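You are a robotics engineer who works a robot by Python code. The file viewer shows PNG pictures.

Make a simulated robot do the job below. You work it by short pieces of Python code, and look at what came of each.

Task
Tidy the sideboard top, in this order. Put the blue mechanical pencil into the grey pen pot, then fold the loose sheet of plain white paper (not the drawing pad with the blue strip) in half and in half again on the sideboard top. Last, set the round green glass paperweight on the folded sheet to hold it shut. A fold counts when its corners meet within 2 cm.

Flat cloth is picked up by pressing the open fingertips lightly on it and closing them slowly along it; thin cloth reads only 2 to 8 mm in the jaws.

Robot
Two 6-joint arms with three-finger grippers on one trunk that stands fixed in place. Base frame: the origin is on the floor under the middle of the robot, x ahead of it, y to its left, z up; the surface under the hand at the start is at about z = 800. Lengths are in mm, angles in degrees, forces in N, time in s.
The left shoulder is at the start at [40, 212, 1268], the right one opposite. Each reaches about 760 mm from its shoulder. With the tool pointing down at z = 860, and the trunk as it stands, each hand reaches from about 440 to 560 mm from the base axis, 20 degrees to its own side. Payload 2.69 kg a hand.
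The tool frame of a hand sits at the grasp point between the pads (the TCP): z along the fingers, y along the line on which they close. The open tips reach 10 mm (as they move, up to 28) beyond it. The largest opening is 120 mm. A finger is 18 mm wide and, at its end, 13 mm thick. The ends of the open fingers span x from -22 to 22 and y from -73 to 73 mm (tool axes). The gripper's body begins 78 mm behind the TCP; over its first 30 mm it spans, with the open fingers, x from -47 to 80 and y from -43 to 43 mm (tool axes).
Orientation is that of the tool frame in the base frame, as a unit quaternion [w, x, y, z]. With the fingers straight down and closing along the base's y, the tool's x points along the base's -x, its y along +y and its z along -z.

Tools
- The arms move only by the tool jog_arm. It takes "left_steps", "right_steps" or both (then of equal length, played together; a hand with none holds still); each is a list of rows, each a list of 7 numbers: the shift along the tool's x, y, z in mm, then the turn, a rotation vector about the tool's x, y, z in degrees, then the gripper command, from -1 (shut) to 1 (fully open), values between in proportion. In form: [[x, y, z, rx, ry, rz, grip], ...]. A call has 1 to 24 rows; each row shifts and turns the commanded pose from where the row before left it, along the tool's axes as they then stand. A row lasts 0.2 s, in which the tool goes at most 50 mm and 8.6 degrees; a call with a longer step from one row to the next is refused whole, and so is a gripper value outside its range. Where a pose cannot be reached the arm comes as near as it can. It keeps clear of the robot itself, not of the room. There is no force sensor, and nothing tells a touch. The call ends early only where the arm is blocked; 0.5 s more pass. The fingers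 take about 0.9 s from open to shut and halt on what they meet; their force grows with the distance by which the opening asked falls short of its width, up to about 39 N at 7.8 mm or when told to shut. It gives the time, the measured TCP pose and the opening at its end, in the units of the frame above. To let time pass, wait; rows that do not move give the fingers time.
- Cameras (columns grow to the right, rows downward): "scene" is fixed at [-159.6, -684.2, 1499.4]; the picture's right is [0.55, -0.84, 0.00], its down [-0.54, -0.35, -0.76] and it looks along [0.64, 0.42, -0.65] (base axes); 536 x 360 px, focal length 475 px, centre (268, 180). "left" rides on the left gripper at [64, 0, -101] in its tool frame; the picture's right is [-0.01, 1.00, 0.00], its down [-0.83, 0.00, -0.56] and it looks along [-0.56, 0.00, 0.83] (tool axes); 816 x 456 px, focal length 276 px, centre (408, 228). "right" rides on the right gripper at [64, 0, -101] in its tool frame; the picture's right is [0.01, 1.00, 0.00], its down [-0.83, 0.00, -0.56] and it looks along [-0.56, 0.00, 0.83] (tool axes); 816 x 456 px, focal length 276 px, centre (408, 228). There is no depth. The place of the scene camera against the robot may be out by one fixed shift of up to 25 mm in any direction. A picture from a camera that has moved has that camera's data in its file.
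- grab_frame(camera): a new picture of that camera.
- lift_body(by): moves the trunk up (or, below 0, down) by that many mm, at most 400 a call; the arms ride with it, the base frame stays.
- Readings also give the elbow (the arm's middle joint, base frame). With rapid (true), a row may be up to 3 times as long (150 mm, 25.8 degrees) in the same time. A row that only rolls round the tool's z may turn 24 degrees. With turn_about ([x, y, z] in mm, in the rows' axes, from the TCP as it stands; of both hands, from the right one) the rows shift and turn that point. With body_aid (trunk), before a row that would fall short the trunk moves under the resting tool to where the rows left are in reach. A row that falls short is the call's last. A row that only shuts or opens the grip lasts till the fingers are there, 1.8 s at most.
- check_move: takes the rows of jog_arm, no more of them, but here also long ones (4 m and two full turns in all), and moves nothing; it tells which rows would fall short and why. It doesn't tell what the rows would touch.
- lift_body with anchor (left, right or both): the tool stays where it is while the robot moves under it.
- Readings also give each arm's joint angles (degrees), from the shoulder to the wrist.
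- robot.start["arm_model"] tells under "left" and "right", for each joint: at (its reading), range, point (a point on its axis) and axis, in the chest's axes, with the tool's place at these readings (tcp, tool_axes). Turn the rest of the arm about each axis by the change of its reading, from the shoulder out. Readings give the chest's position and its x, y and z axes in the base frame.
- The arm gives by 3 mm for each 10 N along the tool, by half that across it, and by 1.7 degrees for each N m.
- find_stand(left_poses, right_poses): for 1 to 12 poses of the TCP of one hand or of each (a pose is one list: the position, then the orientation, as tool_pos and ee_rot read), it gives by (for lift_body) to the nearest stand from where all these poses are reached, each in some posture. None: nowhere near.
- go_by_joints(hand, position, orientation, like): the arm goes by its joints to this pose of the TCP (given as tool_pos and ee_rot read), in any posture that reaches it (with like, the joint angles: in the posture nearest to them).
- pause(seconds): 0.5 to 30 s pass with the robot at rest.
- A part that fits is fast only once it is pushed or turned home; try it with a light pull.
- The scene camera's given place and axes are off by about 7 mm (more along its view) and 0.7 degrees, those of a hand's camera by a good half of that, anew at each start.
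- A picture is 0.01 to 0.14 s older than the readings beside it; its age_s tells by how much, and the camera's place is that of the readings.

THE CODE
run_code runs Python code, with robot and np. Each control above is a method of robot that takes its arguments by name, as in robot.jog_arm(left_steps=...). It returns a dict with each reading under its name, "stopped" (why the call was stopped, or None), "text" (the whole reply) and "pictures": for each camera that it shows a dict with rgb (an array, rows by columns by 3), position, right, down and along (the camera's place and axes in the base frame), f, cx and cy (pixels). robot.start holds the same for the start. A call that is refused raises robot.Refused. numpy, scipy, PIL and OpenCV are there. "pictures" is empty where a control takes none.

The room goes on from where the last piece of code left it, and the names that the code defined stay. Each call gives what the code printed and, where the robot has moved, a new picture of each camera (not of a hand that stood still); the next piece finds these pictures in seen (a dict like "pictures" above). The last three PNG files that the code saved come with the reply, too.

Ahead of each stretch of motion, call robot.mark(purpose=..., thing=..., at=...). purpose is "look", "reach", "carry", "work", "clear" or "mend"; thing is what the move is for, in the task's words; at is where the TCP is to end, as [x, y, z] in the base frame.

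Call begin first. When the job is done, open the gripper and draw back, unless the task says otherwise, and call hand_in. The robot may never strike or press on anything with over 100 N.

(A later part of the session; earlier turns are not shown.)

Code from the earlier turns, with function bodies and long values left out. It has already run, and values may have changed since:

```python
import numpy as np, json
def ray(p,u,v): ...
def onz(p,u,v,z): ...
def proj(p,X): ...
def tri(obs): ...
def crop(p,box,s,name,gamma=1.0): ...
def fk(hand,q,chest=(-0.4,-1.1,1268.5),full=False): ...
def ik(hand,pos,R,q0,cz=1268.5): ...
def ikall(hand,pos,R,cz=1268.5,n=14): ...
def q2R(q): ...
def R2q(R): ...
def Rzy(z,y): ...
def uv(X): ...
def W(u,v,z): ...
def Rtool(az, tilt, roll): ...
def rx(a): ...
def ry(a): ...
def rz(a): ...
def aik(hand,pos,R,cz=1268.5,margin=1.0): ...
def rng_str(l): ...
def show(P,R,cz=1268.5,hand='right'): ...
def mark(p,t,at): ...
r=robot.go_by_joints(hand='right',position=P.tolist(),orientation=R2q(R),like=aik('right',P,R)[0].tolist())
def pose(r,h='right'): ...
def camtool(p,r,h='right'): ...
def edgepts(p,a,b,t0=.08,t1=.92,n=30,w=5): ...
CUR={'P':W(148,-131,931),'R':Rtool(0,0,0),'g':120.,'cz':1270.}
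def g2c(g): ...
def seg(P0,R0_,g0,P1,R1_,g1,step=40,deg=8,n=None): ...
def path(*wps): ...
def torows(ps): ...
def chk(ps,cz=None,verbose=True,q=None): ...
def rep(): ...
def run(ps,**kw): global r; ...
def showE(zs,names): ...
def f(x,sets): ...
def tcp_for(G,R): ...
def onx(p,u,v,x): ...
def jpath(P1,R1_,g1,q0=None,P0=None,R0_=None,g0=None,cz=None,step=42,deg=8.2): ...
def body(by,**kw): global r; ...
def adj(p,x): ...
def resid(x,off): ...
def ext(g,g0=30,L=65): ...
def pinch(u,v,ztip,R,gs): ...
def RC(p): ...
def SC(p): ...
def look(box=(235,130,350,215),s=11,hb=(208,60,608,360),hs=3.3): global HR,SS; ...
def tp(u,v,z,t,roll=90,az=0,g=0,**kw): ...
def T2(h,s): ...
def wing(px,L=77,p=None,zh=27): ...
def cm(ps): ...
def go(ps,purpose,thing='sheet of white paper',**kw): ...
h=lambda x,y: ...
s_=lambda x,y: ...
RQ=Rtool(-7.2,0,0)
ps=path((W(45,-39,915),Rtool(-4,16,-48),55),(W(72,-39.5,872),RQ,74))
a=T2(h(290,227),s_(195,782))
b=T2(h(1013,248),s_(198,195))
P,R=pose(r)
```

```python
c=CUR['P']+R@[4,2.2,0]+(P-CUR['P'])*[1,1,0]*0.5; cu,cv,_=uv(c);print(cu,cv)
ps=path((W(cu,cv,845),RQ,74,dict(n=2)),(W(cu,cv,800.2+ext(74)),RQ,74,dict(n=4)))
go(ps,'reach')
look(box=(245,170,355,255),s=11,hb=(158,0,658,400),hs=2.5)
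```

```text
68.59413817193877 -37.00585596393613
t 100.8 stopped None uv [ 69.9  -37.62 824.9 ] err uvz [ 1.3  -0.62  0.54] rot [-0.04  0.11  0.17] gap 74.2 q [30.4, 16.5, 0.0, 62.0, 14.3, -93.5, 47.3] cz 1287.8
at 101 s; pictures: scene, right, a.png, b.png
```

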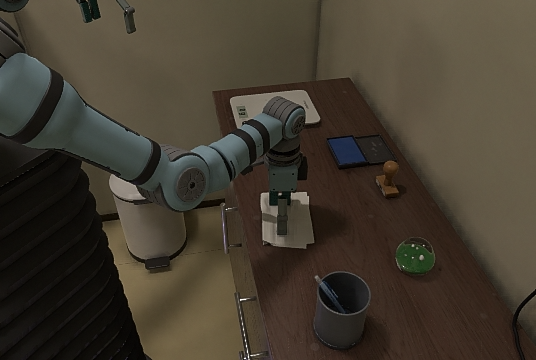

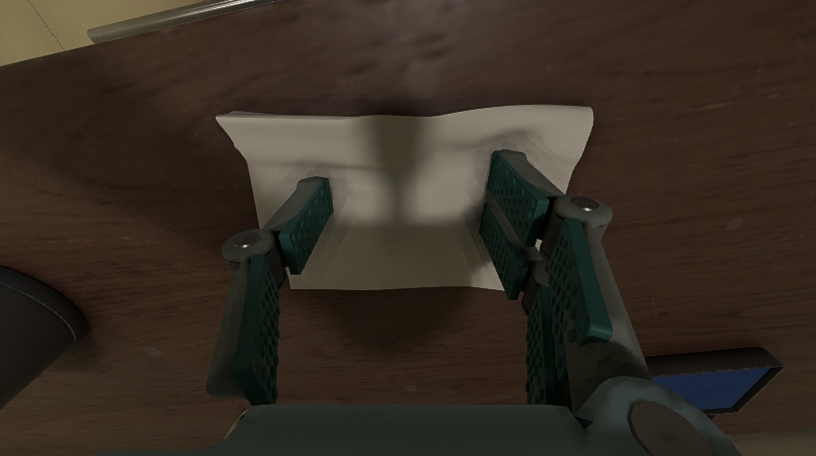

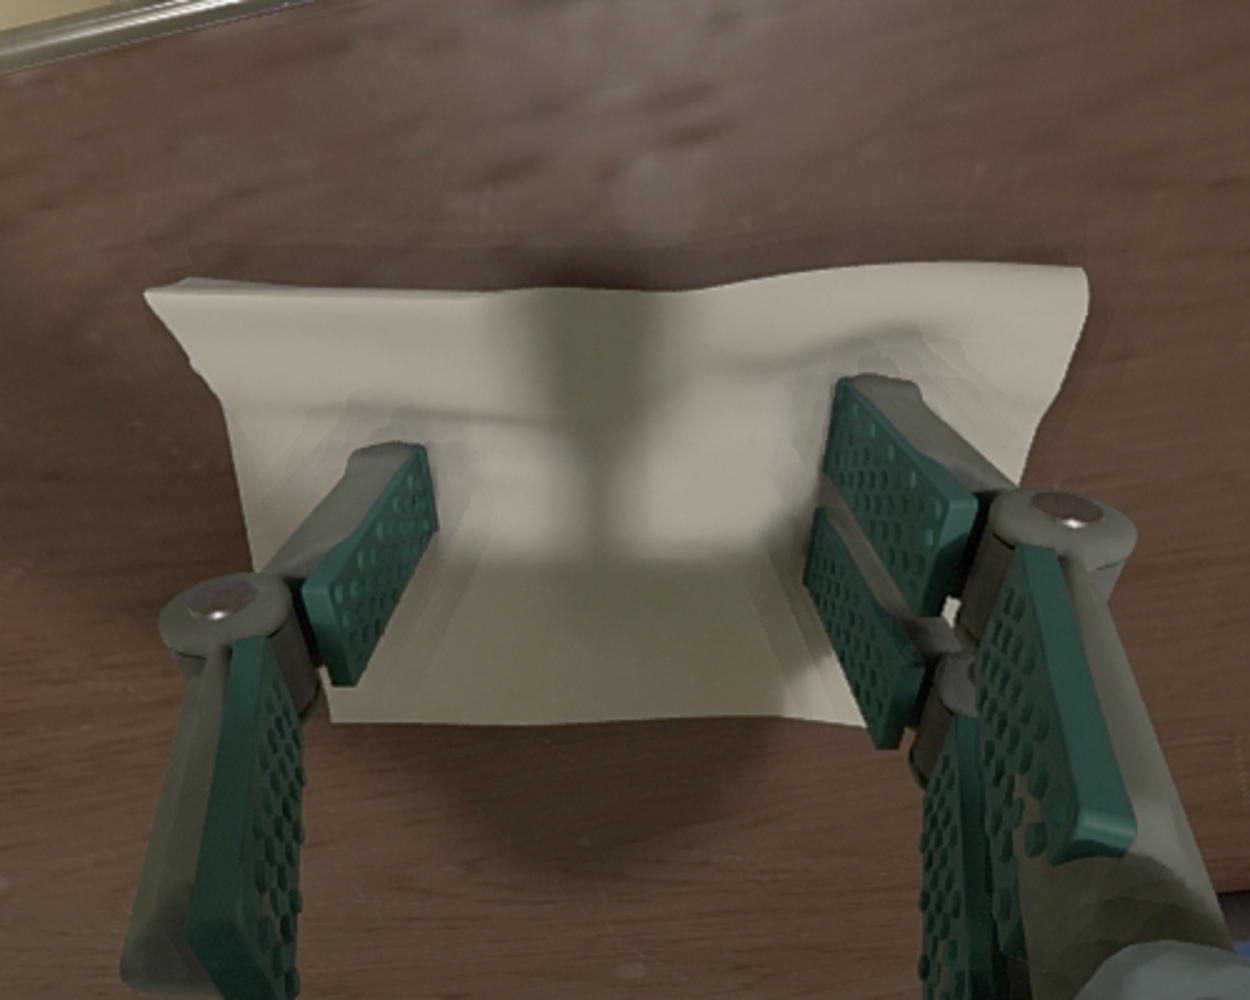

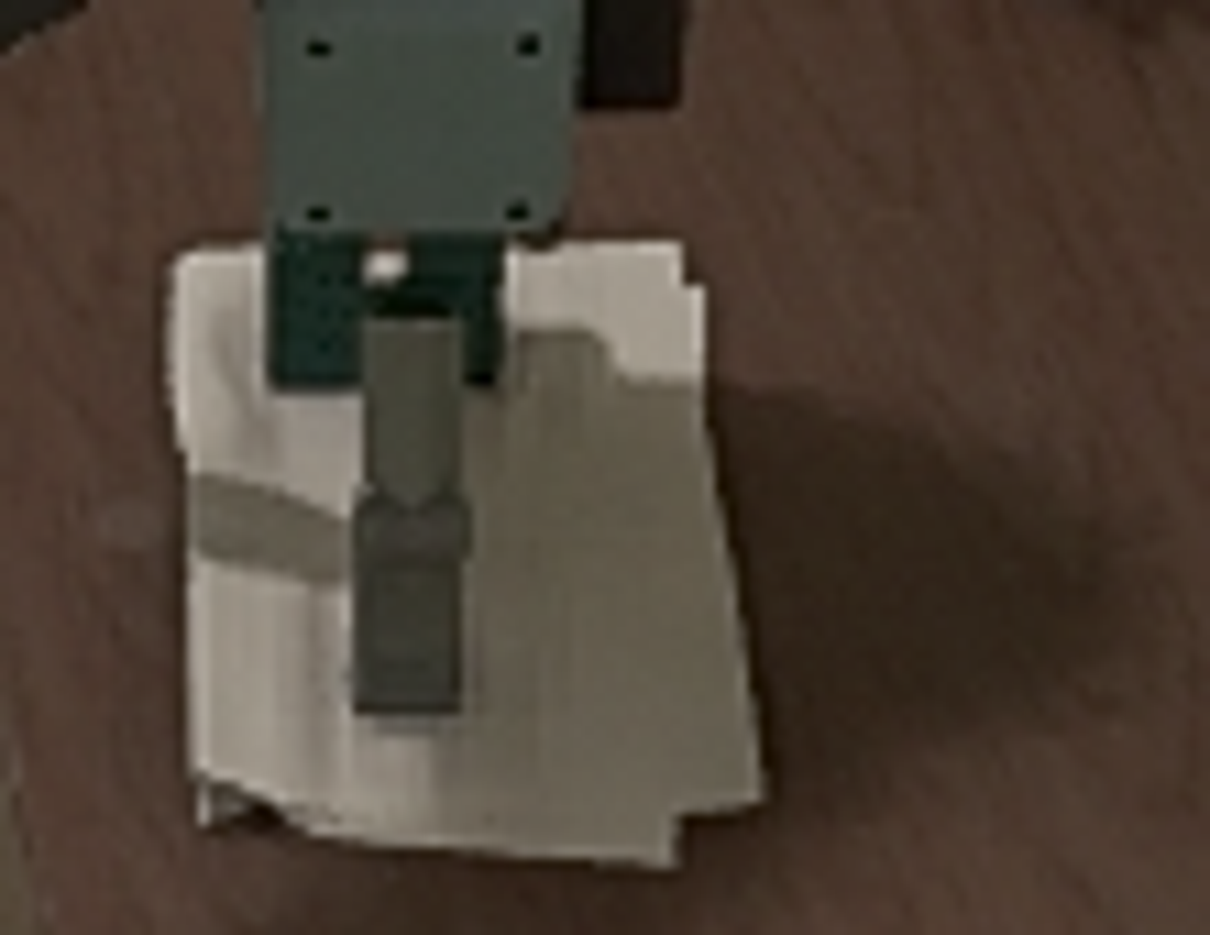

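```python
P,R=pose(r)
def tl(x): return R.T@(W(*x)-P)
a=T2(h(331,721),s_(765,800));print('top-',a,tl(a[0]))
for n,q in [('bot-',(678,865)),('bot+',(705,288)),('top+',(685,243))]:
    for z in (802,808,814): x=uv(onz(SC(SS),*s_(*q),z)); print(n,x,tl(x))
a=T2(h(145,293),s_(205,775));print('crease top-',a,tl(a[0]))
a=T2(h(190,278),s_(200,828));print('crease bot-',a,tl(a[0]))
a=T2(h(1085,268),s_(178,258));print('crease +',a,tl(a[0]))
acc=np.mean([robot.grab_frame(camera='scene')['pictures']['scene']['rgb'].astype(float) for _ in range(4)],0)
crop(acc,(255,225,325,255),20,'a.png',0.7)
crop(acc,(255,183,325,213),20,'b.png',0.7)
```

```text
top- (array([ 120.89, -116.34,  807.54]), [0.8, 0.8]) [-60.27 -71.87  17.32]
bot- [ 104.5  -123.44  802.  ] [-44.88 -80.92  22.9 ]
bot- [ 103.01 -128.55  808.  ] [-44.02 -86.18  16.9 ]
bot- [ 101.53 -133.66  814.  ] [-43.16 -91.44  10.91]
bot+ [142.67  23.09 802.  ] [-64.84  69.18  22.72]
bot+ [140.85  16.72 808.  ] [-63.8   62.63  16.73]
bot+ [139.04  10.35 814.  ] [-62.77  56.08  10.74]
top+ [141.67  36.74 802.  ] [-62.18  82.61  22.71]
top+ [139.87  30.26 808.  ] [-61.17  75.95  16.72]
top+ [138.06  23.77 814.  ] [-60.16  69.28  10.73]
crease top- (array([  21.65, -104.19,  817.99]), [1.5, 1.5]) [ 39.73 -71.96   7.04]
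crease bot- (array([  21.34, -104.52,  804.81]), [0.9, 0.9]) [ 39.97 -72.31  20.23]
crease + (array([ 38.3 ,  41.03, 807.33]), [1.7, 1.7]) [40.96 74.22 17.57]
at 101 s; pictures: a.png, b.png
```

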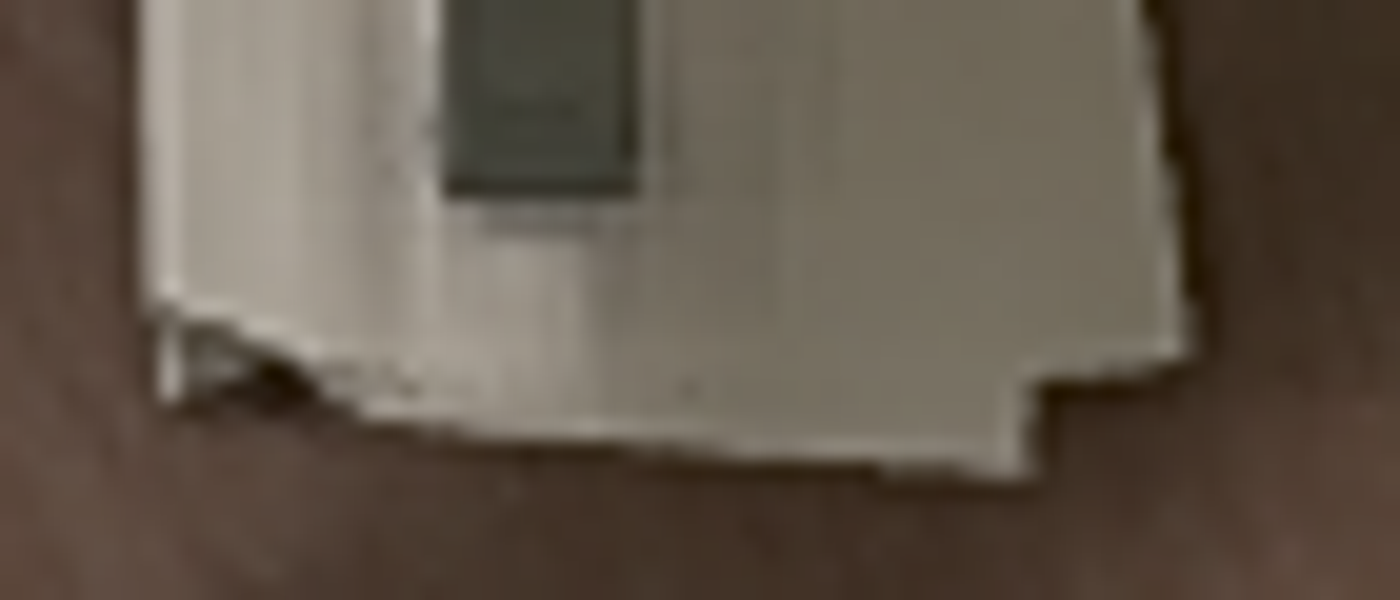

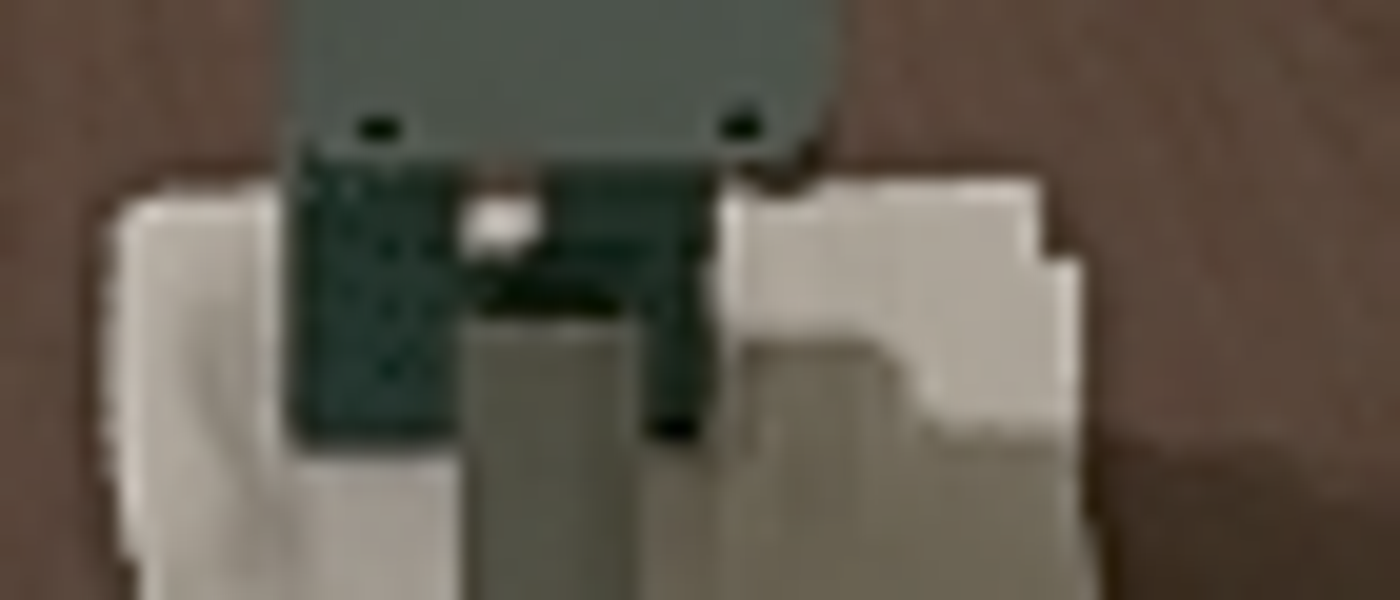

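```python
c2=W(cu,cv,0)+RQ@[27,0,0]; u2,v2,_=uv(c2)
ps=path((W(cu,cv,850),RQ,74,dict(n=2)),(W(u2,v2,836+ext(104)),RQ,104,dict(n=3)))
go(ps,'mend')
look(box=(245,170,355,255),s=11,hb=(158,0,658,400),hs=2.5)
```

```text
t 102.3 stopped None uv [ 41.82 -35.62 852.6 ] err uvz [ 0.02 -2.    0.16] rot [-0.07 -0.15  0.33] gap 103.7 q [25.9, 15.3, 0.0, 76.6, 14.0, -103.0, 51.3] cz 1287.8
at 102 s; pictures: scene, right, a.png, b.png
```

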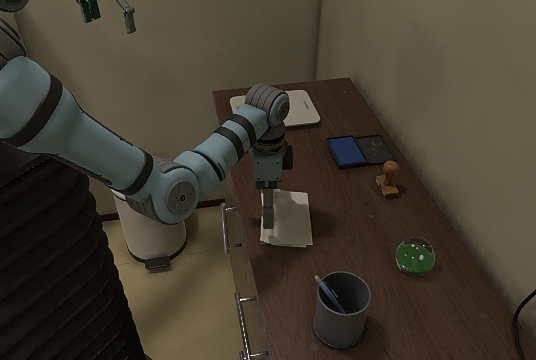

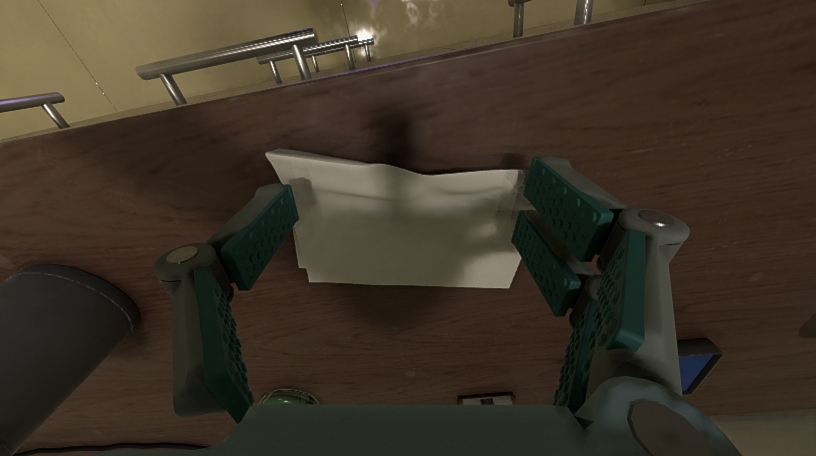

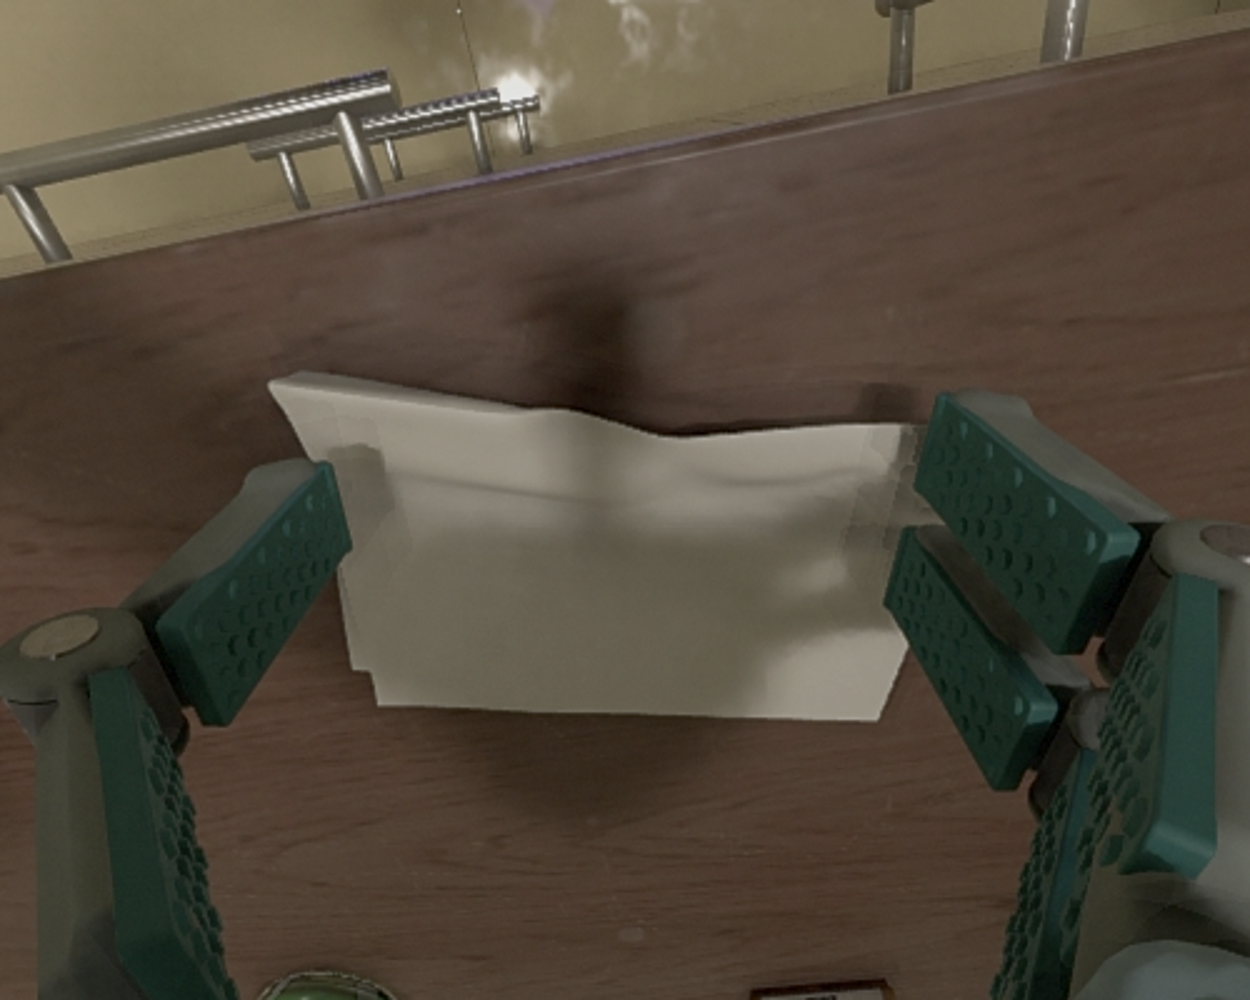

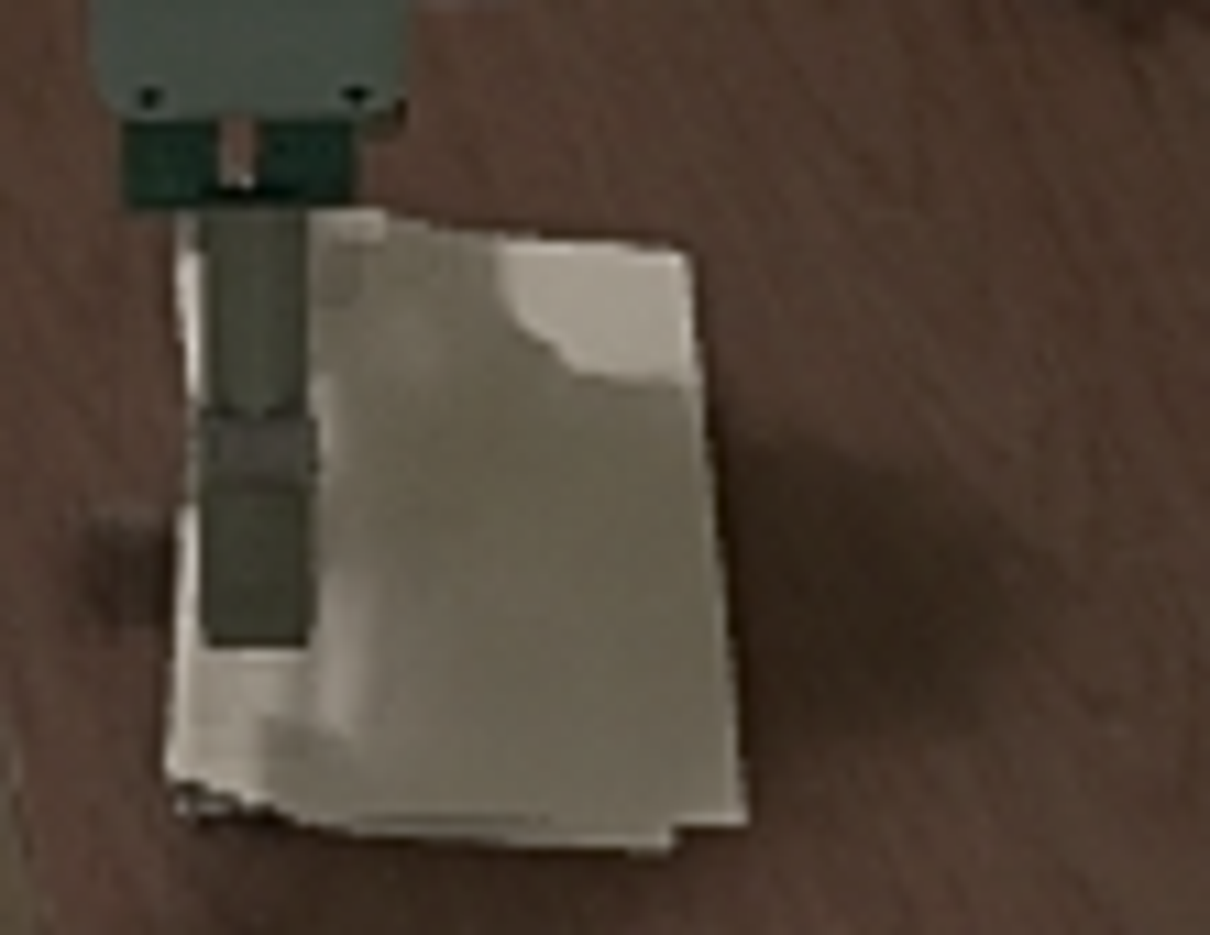

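```python
P,R=pose(r)
for n,hh,ss in [('crease top-',(269,384),(168,775)),('crease bot-',(303,372),(190,818)),('top-',(379,705),(748,823)),('bot-',(352,669),(672,852)),('top+',(878,720),(690,255))]:
    a=T2(h(*hh),s_(*ss));print(n,a,tl(a[0]))
for hh in [(420,390),(550,408),(680,437),(800,427),(915,424)]:
    print(hh,[tl(uv(onz(RC(HR),*h(*hh),z))) for z in (803,812,820)])
```

```text
crease top- (array([  16.11, -103.86,  818.74]), [0.6, 0.6]) [ 17.46 -70.8   33.88]
crease bot- (array([  19.11, -102.96,  805.57]), [1.6, 1.6]) [ 14.62 -69.53  47.05]
top- (array([ 117.36, -118.93,  804.91]), [0.9, 0.9]) [-84.83 -73.63  47.98]
bot- (array([ 103.  , -122.56,  804.07]), [0.6, 0.6]) [-71.01 -78.95  48.78]
top+ (array([140.51,  28.59, 805.77]), [0.3, 0.3]) [-90.17  75.6   47.01]
(420, 390) [array([ 11.32, -45.97,  49.61]), array([ 14.42, -43.23,  40.6 ]), array([ 17.17, -40.79,  32.59])]
(550, 408) [array([  7.05, -17.33,  49.6 ]), array([ 10.4 , -16.32,  40.59]), array([ 13.39, -15.41,  32.58])]
(680, 437) [array([-0.05, 12.3 , 49.59]), array([ 3.74, 11.54, 40.58]), array([ 7.1 , 10.86, 32.57])]
(800, 427) [array([ 2.29, 39.74, 49.56]), array([ 5.94, 37.33, 40.55]), array([ 9.17, 35.18, 32.55])]
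(915, 424) [array([ 2.92, 65.98, 49.54]), array([ 6.52, 61.98, 40.53]), array([ 9.73, 58.43, 32.52])]
at 102 s; pictures: none, as the robot has not moved
```

```python
def rel(dx,dy,ztip,g,base=None,Rr=None,**kw):
    Rr=RQ if Rr is None else Rr
    b=(B0 if base is None else base)+Rr@[dx,dy,0]; b[2]=ztip+ext(g); return (b,Rr,g,kw)
B0=CUR['P'].copy()
ps=path(rel(10,0,823,104,n=2),rel(17,0,806,104,n=4),rel(18,0,798,104,n=3))
go(ps,'work')
look(box=(245,170,355,255),s=11,hb=(158,0,658,400),hs=2.5)
```

```text
t 104.4 stopped None uv [ 25.74 -32.71 817.8 ] err uvz [ 1.79 -1.35  3.36] rot [ 0.04 -0.11  0.28] gap 103.9 q [23.1, 12.6, 0.0, 73.6, 11.5, -97.0, 51.4] cz 1288.3
at 104 s; pictures: scene, right, a.png, b.png
```

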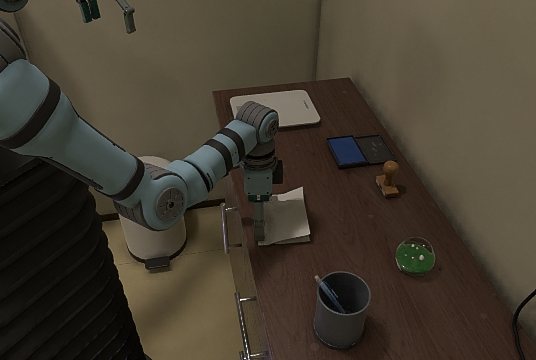

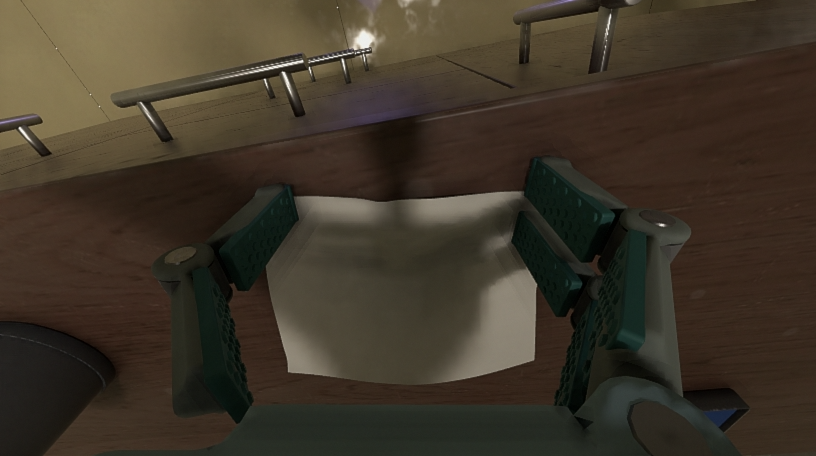

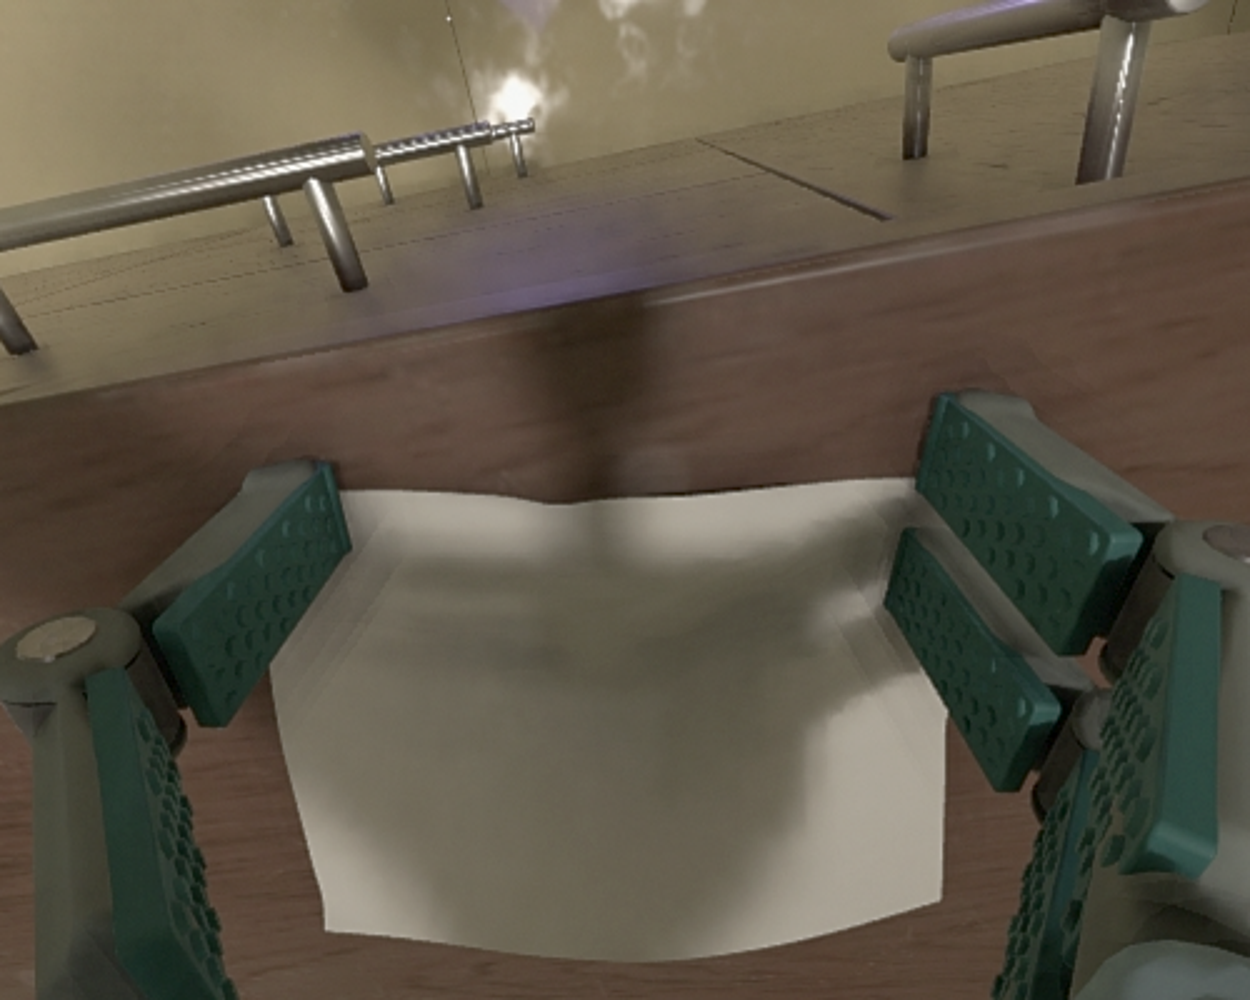

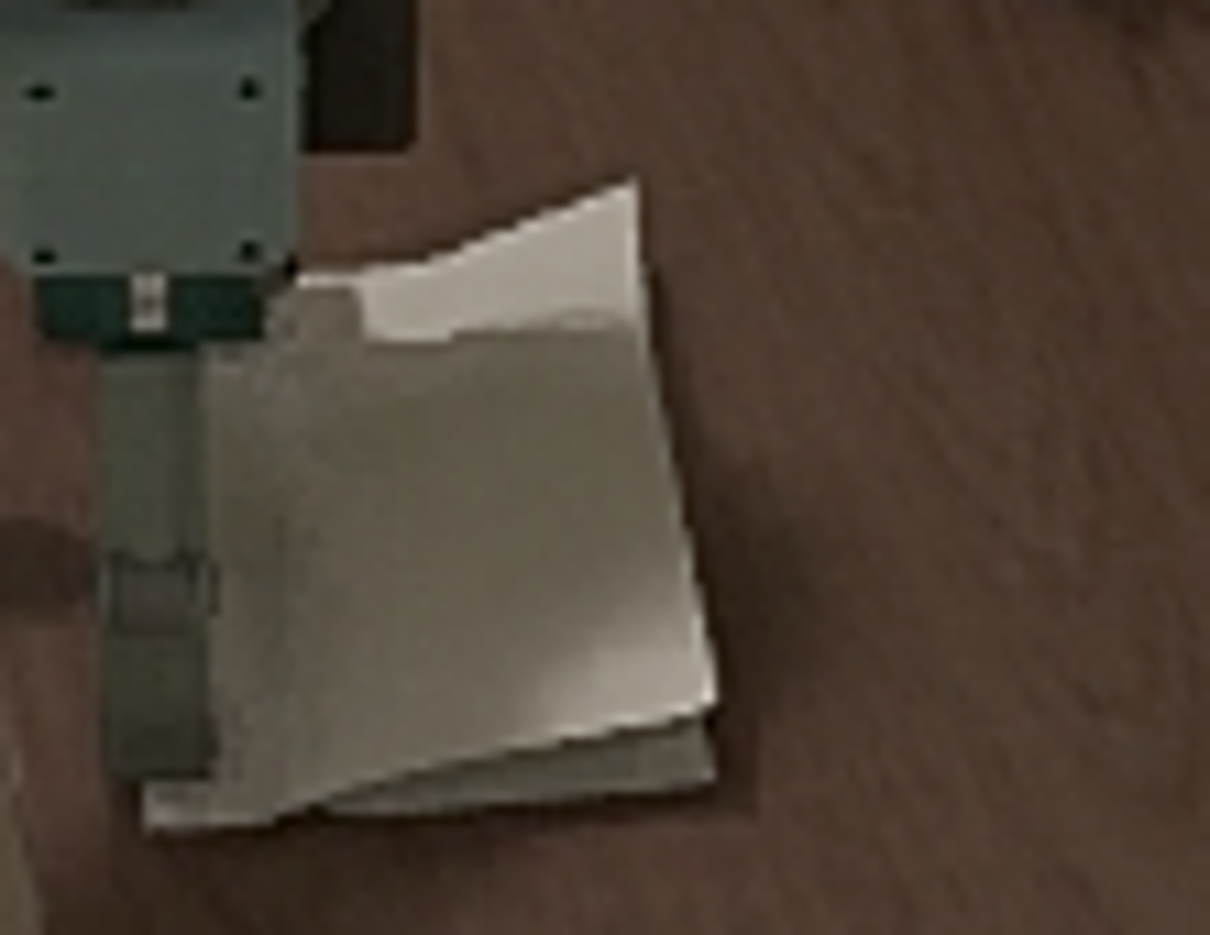

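```python
ps=path(rel(18,0,818,104,n=2),rel(8,1,832,90,n=2),rel(-8,1,832,76,n=2))
go(ps,'reach')
look(box=(245,170,355,255),s=11,hb=(158,0,658,400),hs=2.5)
```

```text
t 106.1 stopped None uv [ 49.81 -33.93 855.3 ] err uvz [-0.06 -0.3  -0.49] rot [0.17 0.19 0.28] gap 75.9 q [27.4, 16.1, 0.0, 74.7, 14.9, -102.5, 50.7] cz 1287.8
at 106 s; pictures: scene, right, a.png, b.png
```

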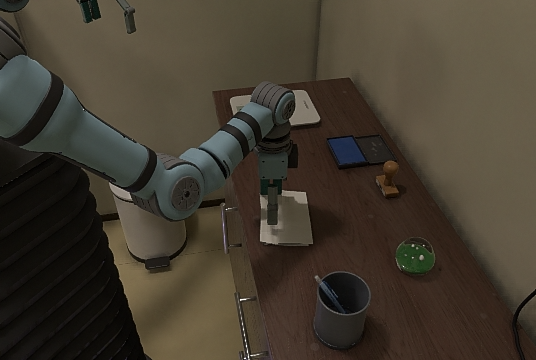

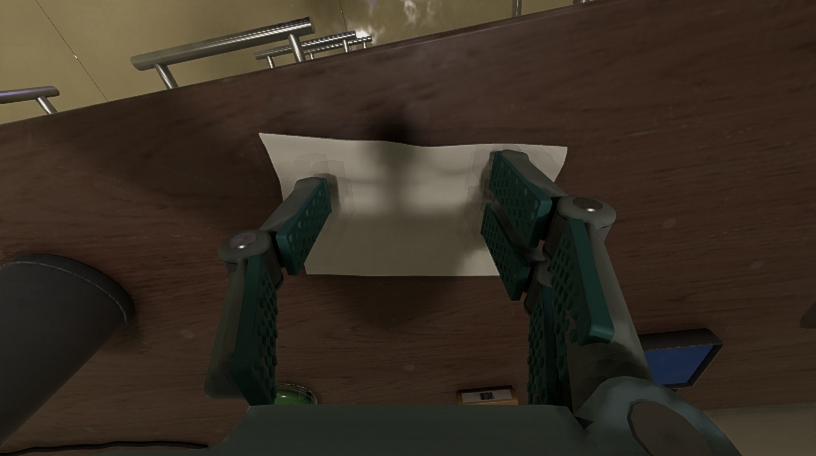

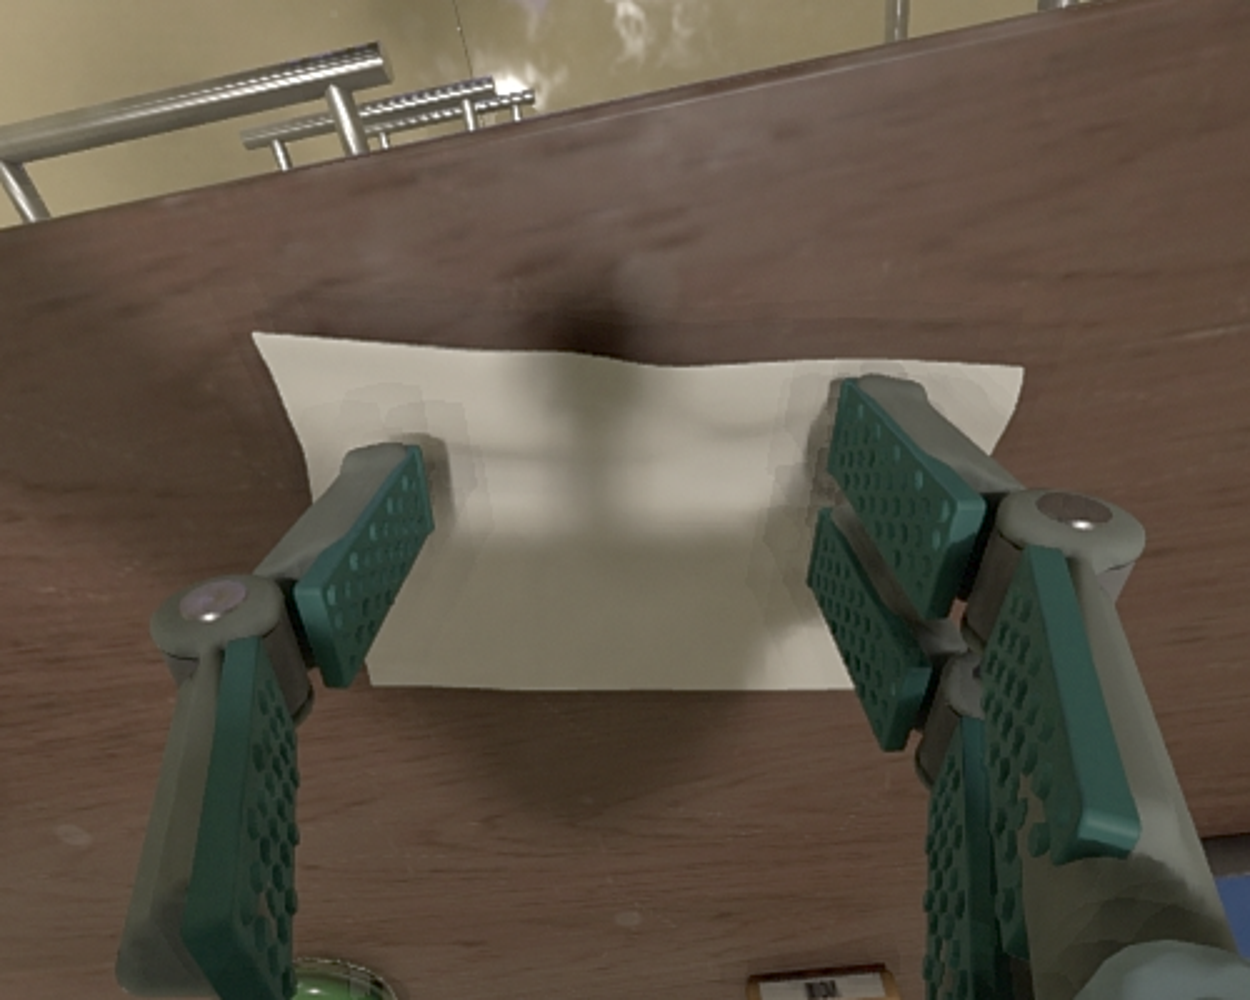

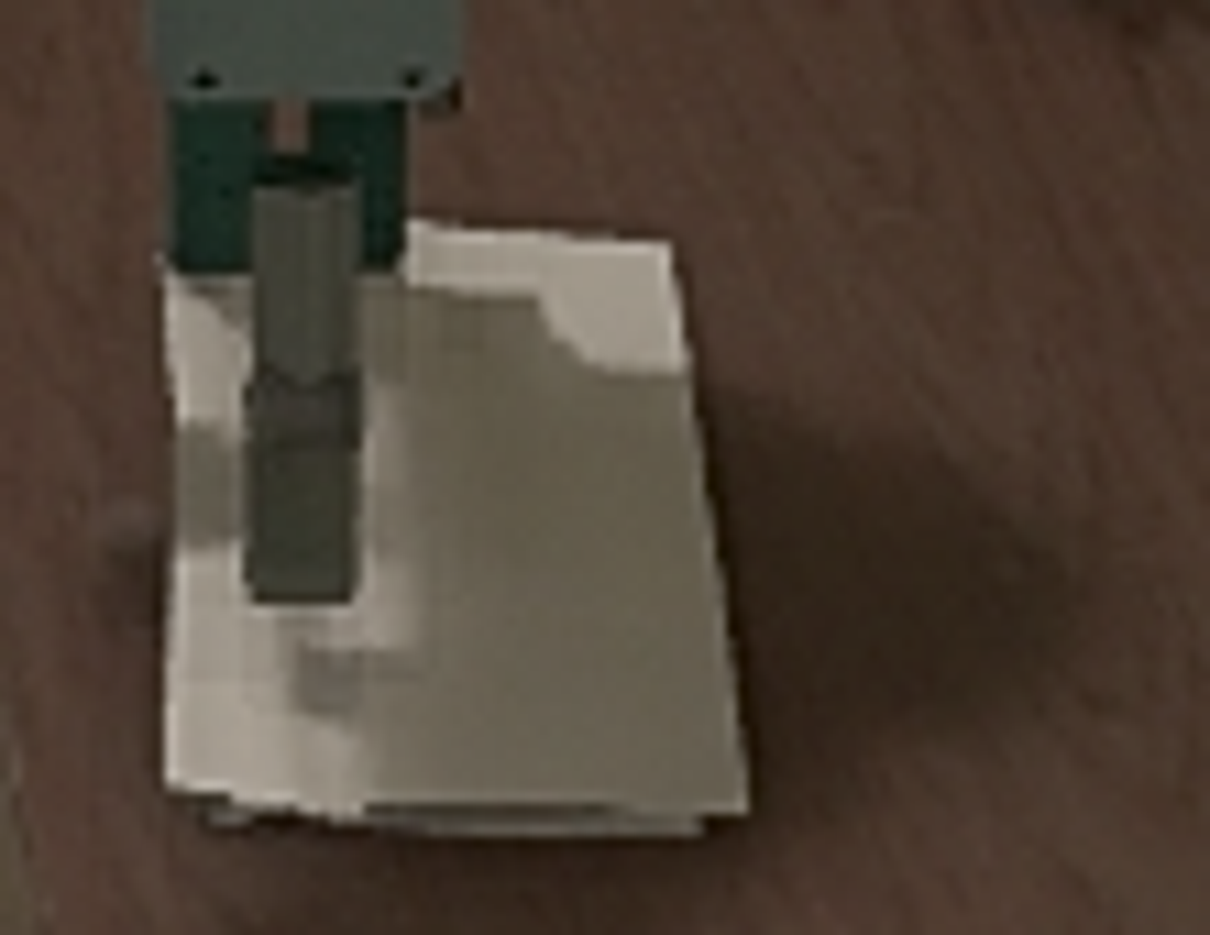

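```python
P,R=pose(r)
for n,hh,ss in [('crease-',(253,331),(166,790)),('top-',(372,685),(750,813))]:
    a=T2(h(*hh),s_(*ss));print(n,a,tl(a[0]))
for n,q in [('bot-',(703,833)),('top+',(670,240))]:
    for z in (802,806): x=uv(onz(SC(SS),*s_(*q),z)); print(n,x,tl(x))
for hh in [(1023,368),(420,347),(660,366),(850,358)]:
    print(hh,[tl(uv(onz(RC(HR),*h(*hh),z))) for z in (810,815,820)])
print(tl(uv(onz(RC(HR),*h(848,689),805))))
```

```text
crease- (array([  15.59, -104.9 ,  816.14]), [0.6, 0.6]) [ 25.27 -74.68  39.05]
top- (array([ 117.86, -117.96,  806.44]), [0.8, 0.8]) [-77.86 -75.33  48.38]
bot- [ 110.51 -116.81  802.  ] [-70.45 -75.1   52.85]
bot- [ 109.49 -120.26  806.  ] [-69.83 -78.63  48.84]
top+ [138.9   38.08 802.  ] [-79.96  82.09  53.23]
top+ [137.71  33.75 806.  ] [-79.28  77.66  49.22]
(1023, 368) [array([15.91, 82.63, 45.58]), array([17.5 , 79.69, 40.57]), array([19.08, 76.76, 35.57])]
(420, 347) [array([ 20.89, -44.38,  45.26]), array([ 22.3 , -42.93,  40.27]), array([ 23.71, -41.48,  35.28])]
(660, 366) [array([16.7 ,  5.53, 45.38]), array([18.26,  5.26, 40.38]), array([19.82,  4.99, 35.39])]
(850, 358) [array([18.2 , 45.44, 45.49]), array([19.71, 43.79, 40.49]), array([21.21, 42.14, 35.49])]
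[-81.07  63.94  50.18]
at 106 s; pictures: none, as the robot has not moved
```

```python
ps=path(rel(-9,2,812,76,n=2),rel(-9,2,799.8,76,n=3))+[rel(-9,2,799.8,g)[:3] for g in (72,68,64,60,56)]
go(ps,'work')
look(box=(245,170,355,255),s=11,hb=(158,0,658,400),hs=2.5)
```

```text
t 108.7 stopped None uv [ 51.41 -33.35 828.8 ] err uvz [ 0.42 -0.59  2.31] rot [0.17 0.19 0.28] gap 55.2 q [27.5, 15.1, 0.0, 68.1, 13.7, -96.3, 49.3] cz 1287.8
at 109 s; pictures: scene, right, a.png, b.png
```

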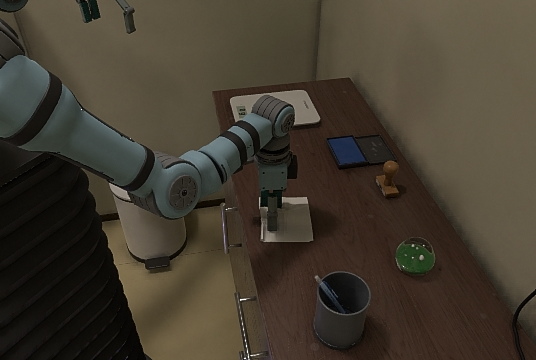

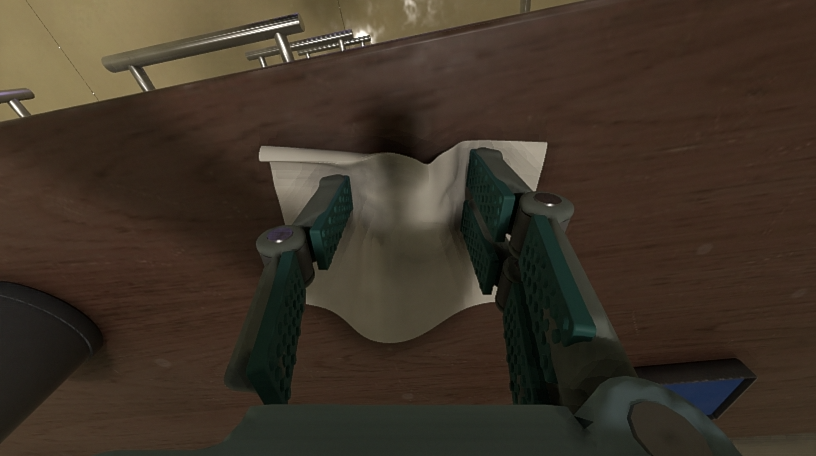

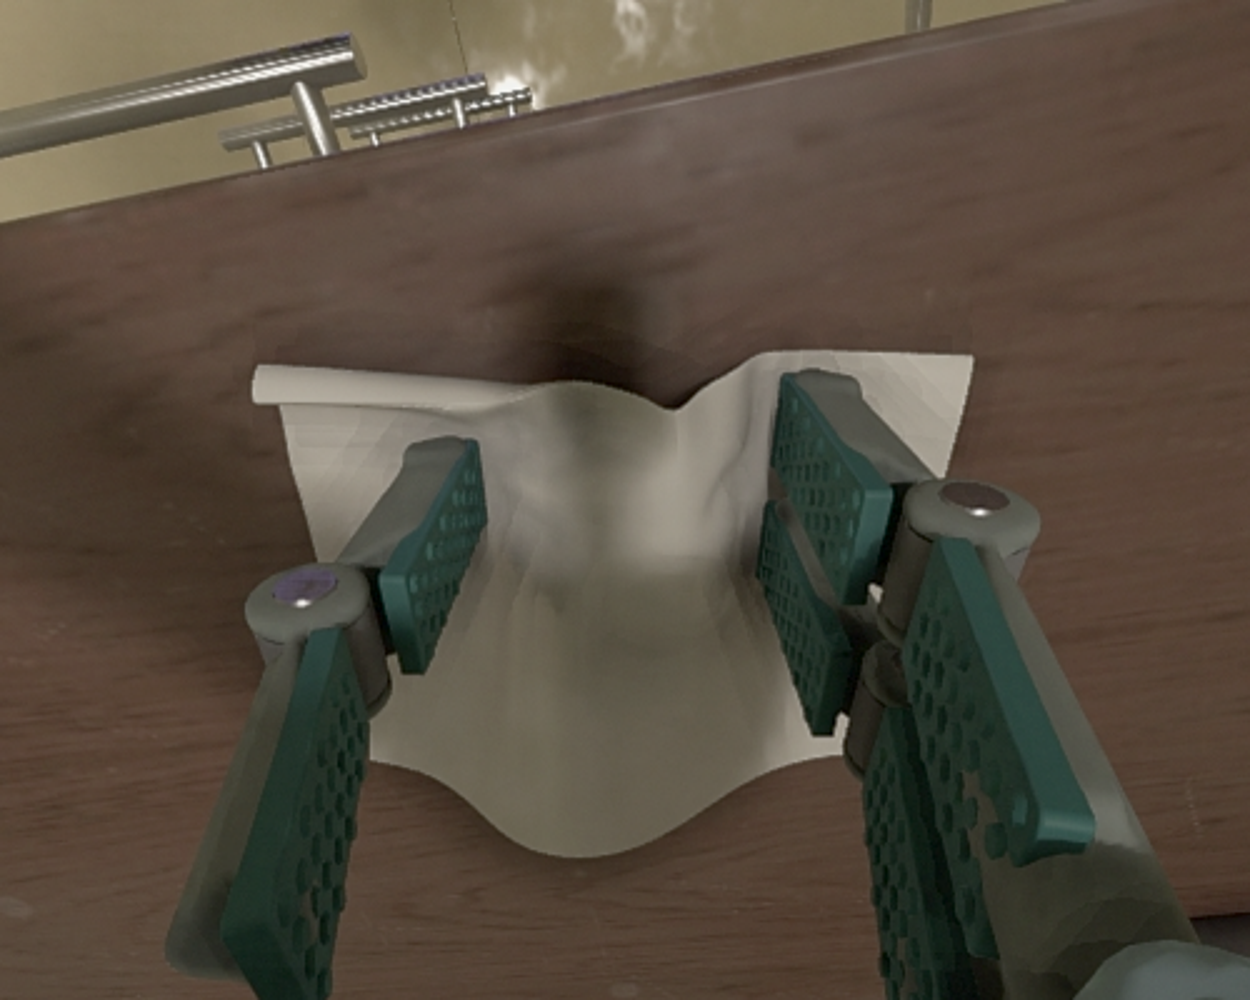

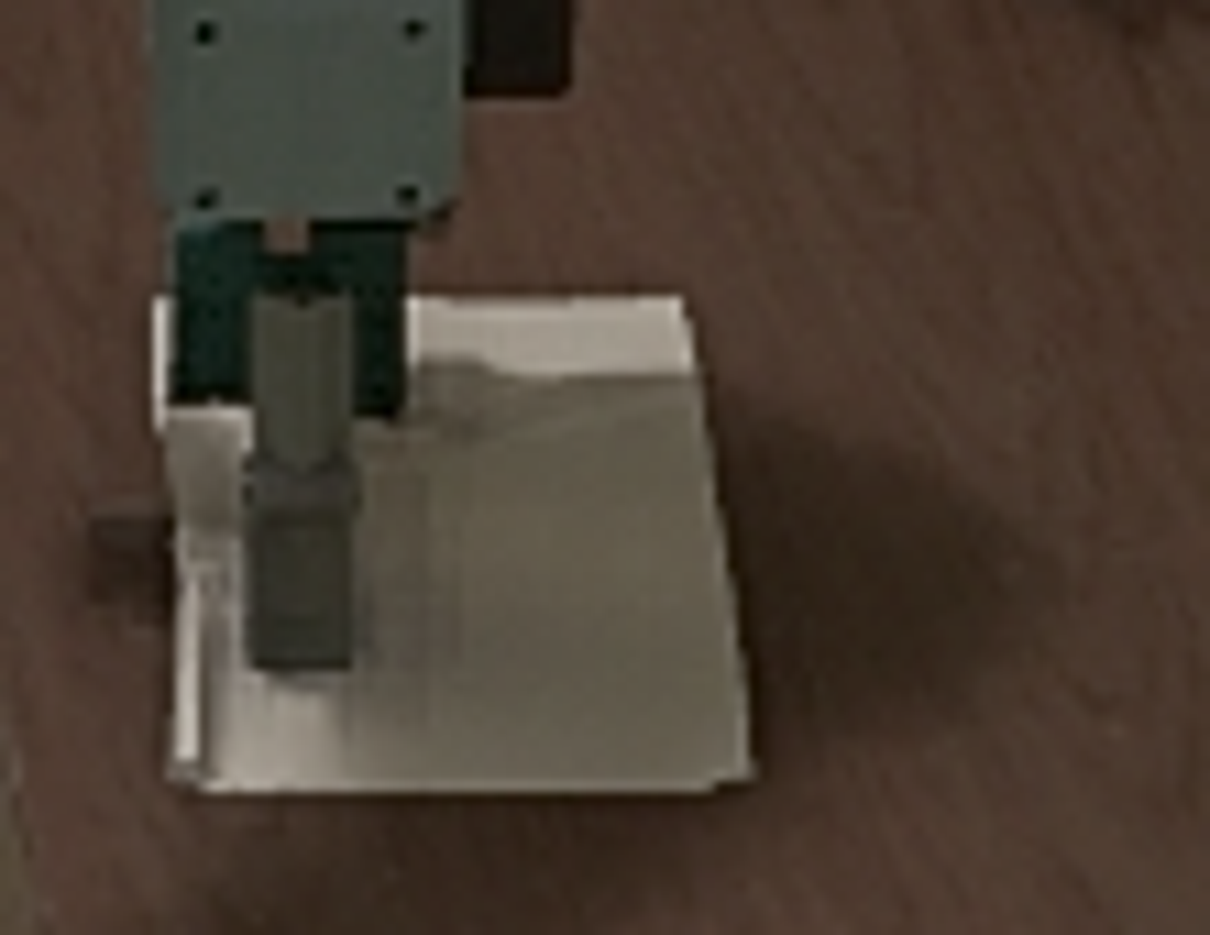

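```python
ps=[rel(-9+dx,2,800.3,g)[:3] for g,dx in ((52,0),(48,0),(44,0),(40,0),(36,0))]
go(ps,'work')
look(box=(245,170,355,255),s=11,hb=(208,80,608,400),hs=3)
```

```text
t 110.4 stopped None uv [ 50.67 -34.17 830.  ] err uvz [-0.32 -1.4   1.77] rot [-0.28 -0.23  0.28] gap 35.4 q [27.3, 15.0, 0.0, 68.7, 13.1, -96.7, 49.4] cz 1287.8
at 110 s; pictures: scene, right, a.png, b.png
```

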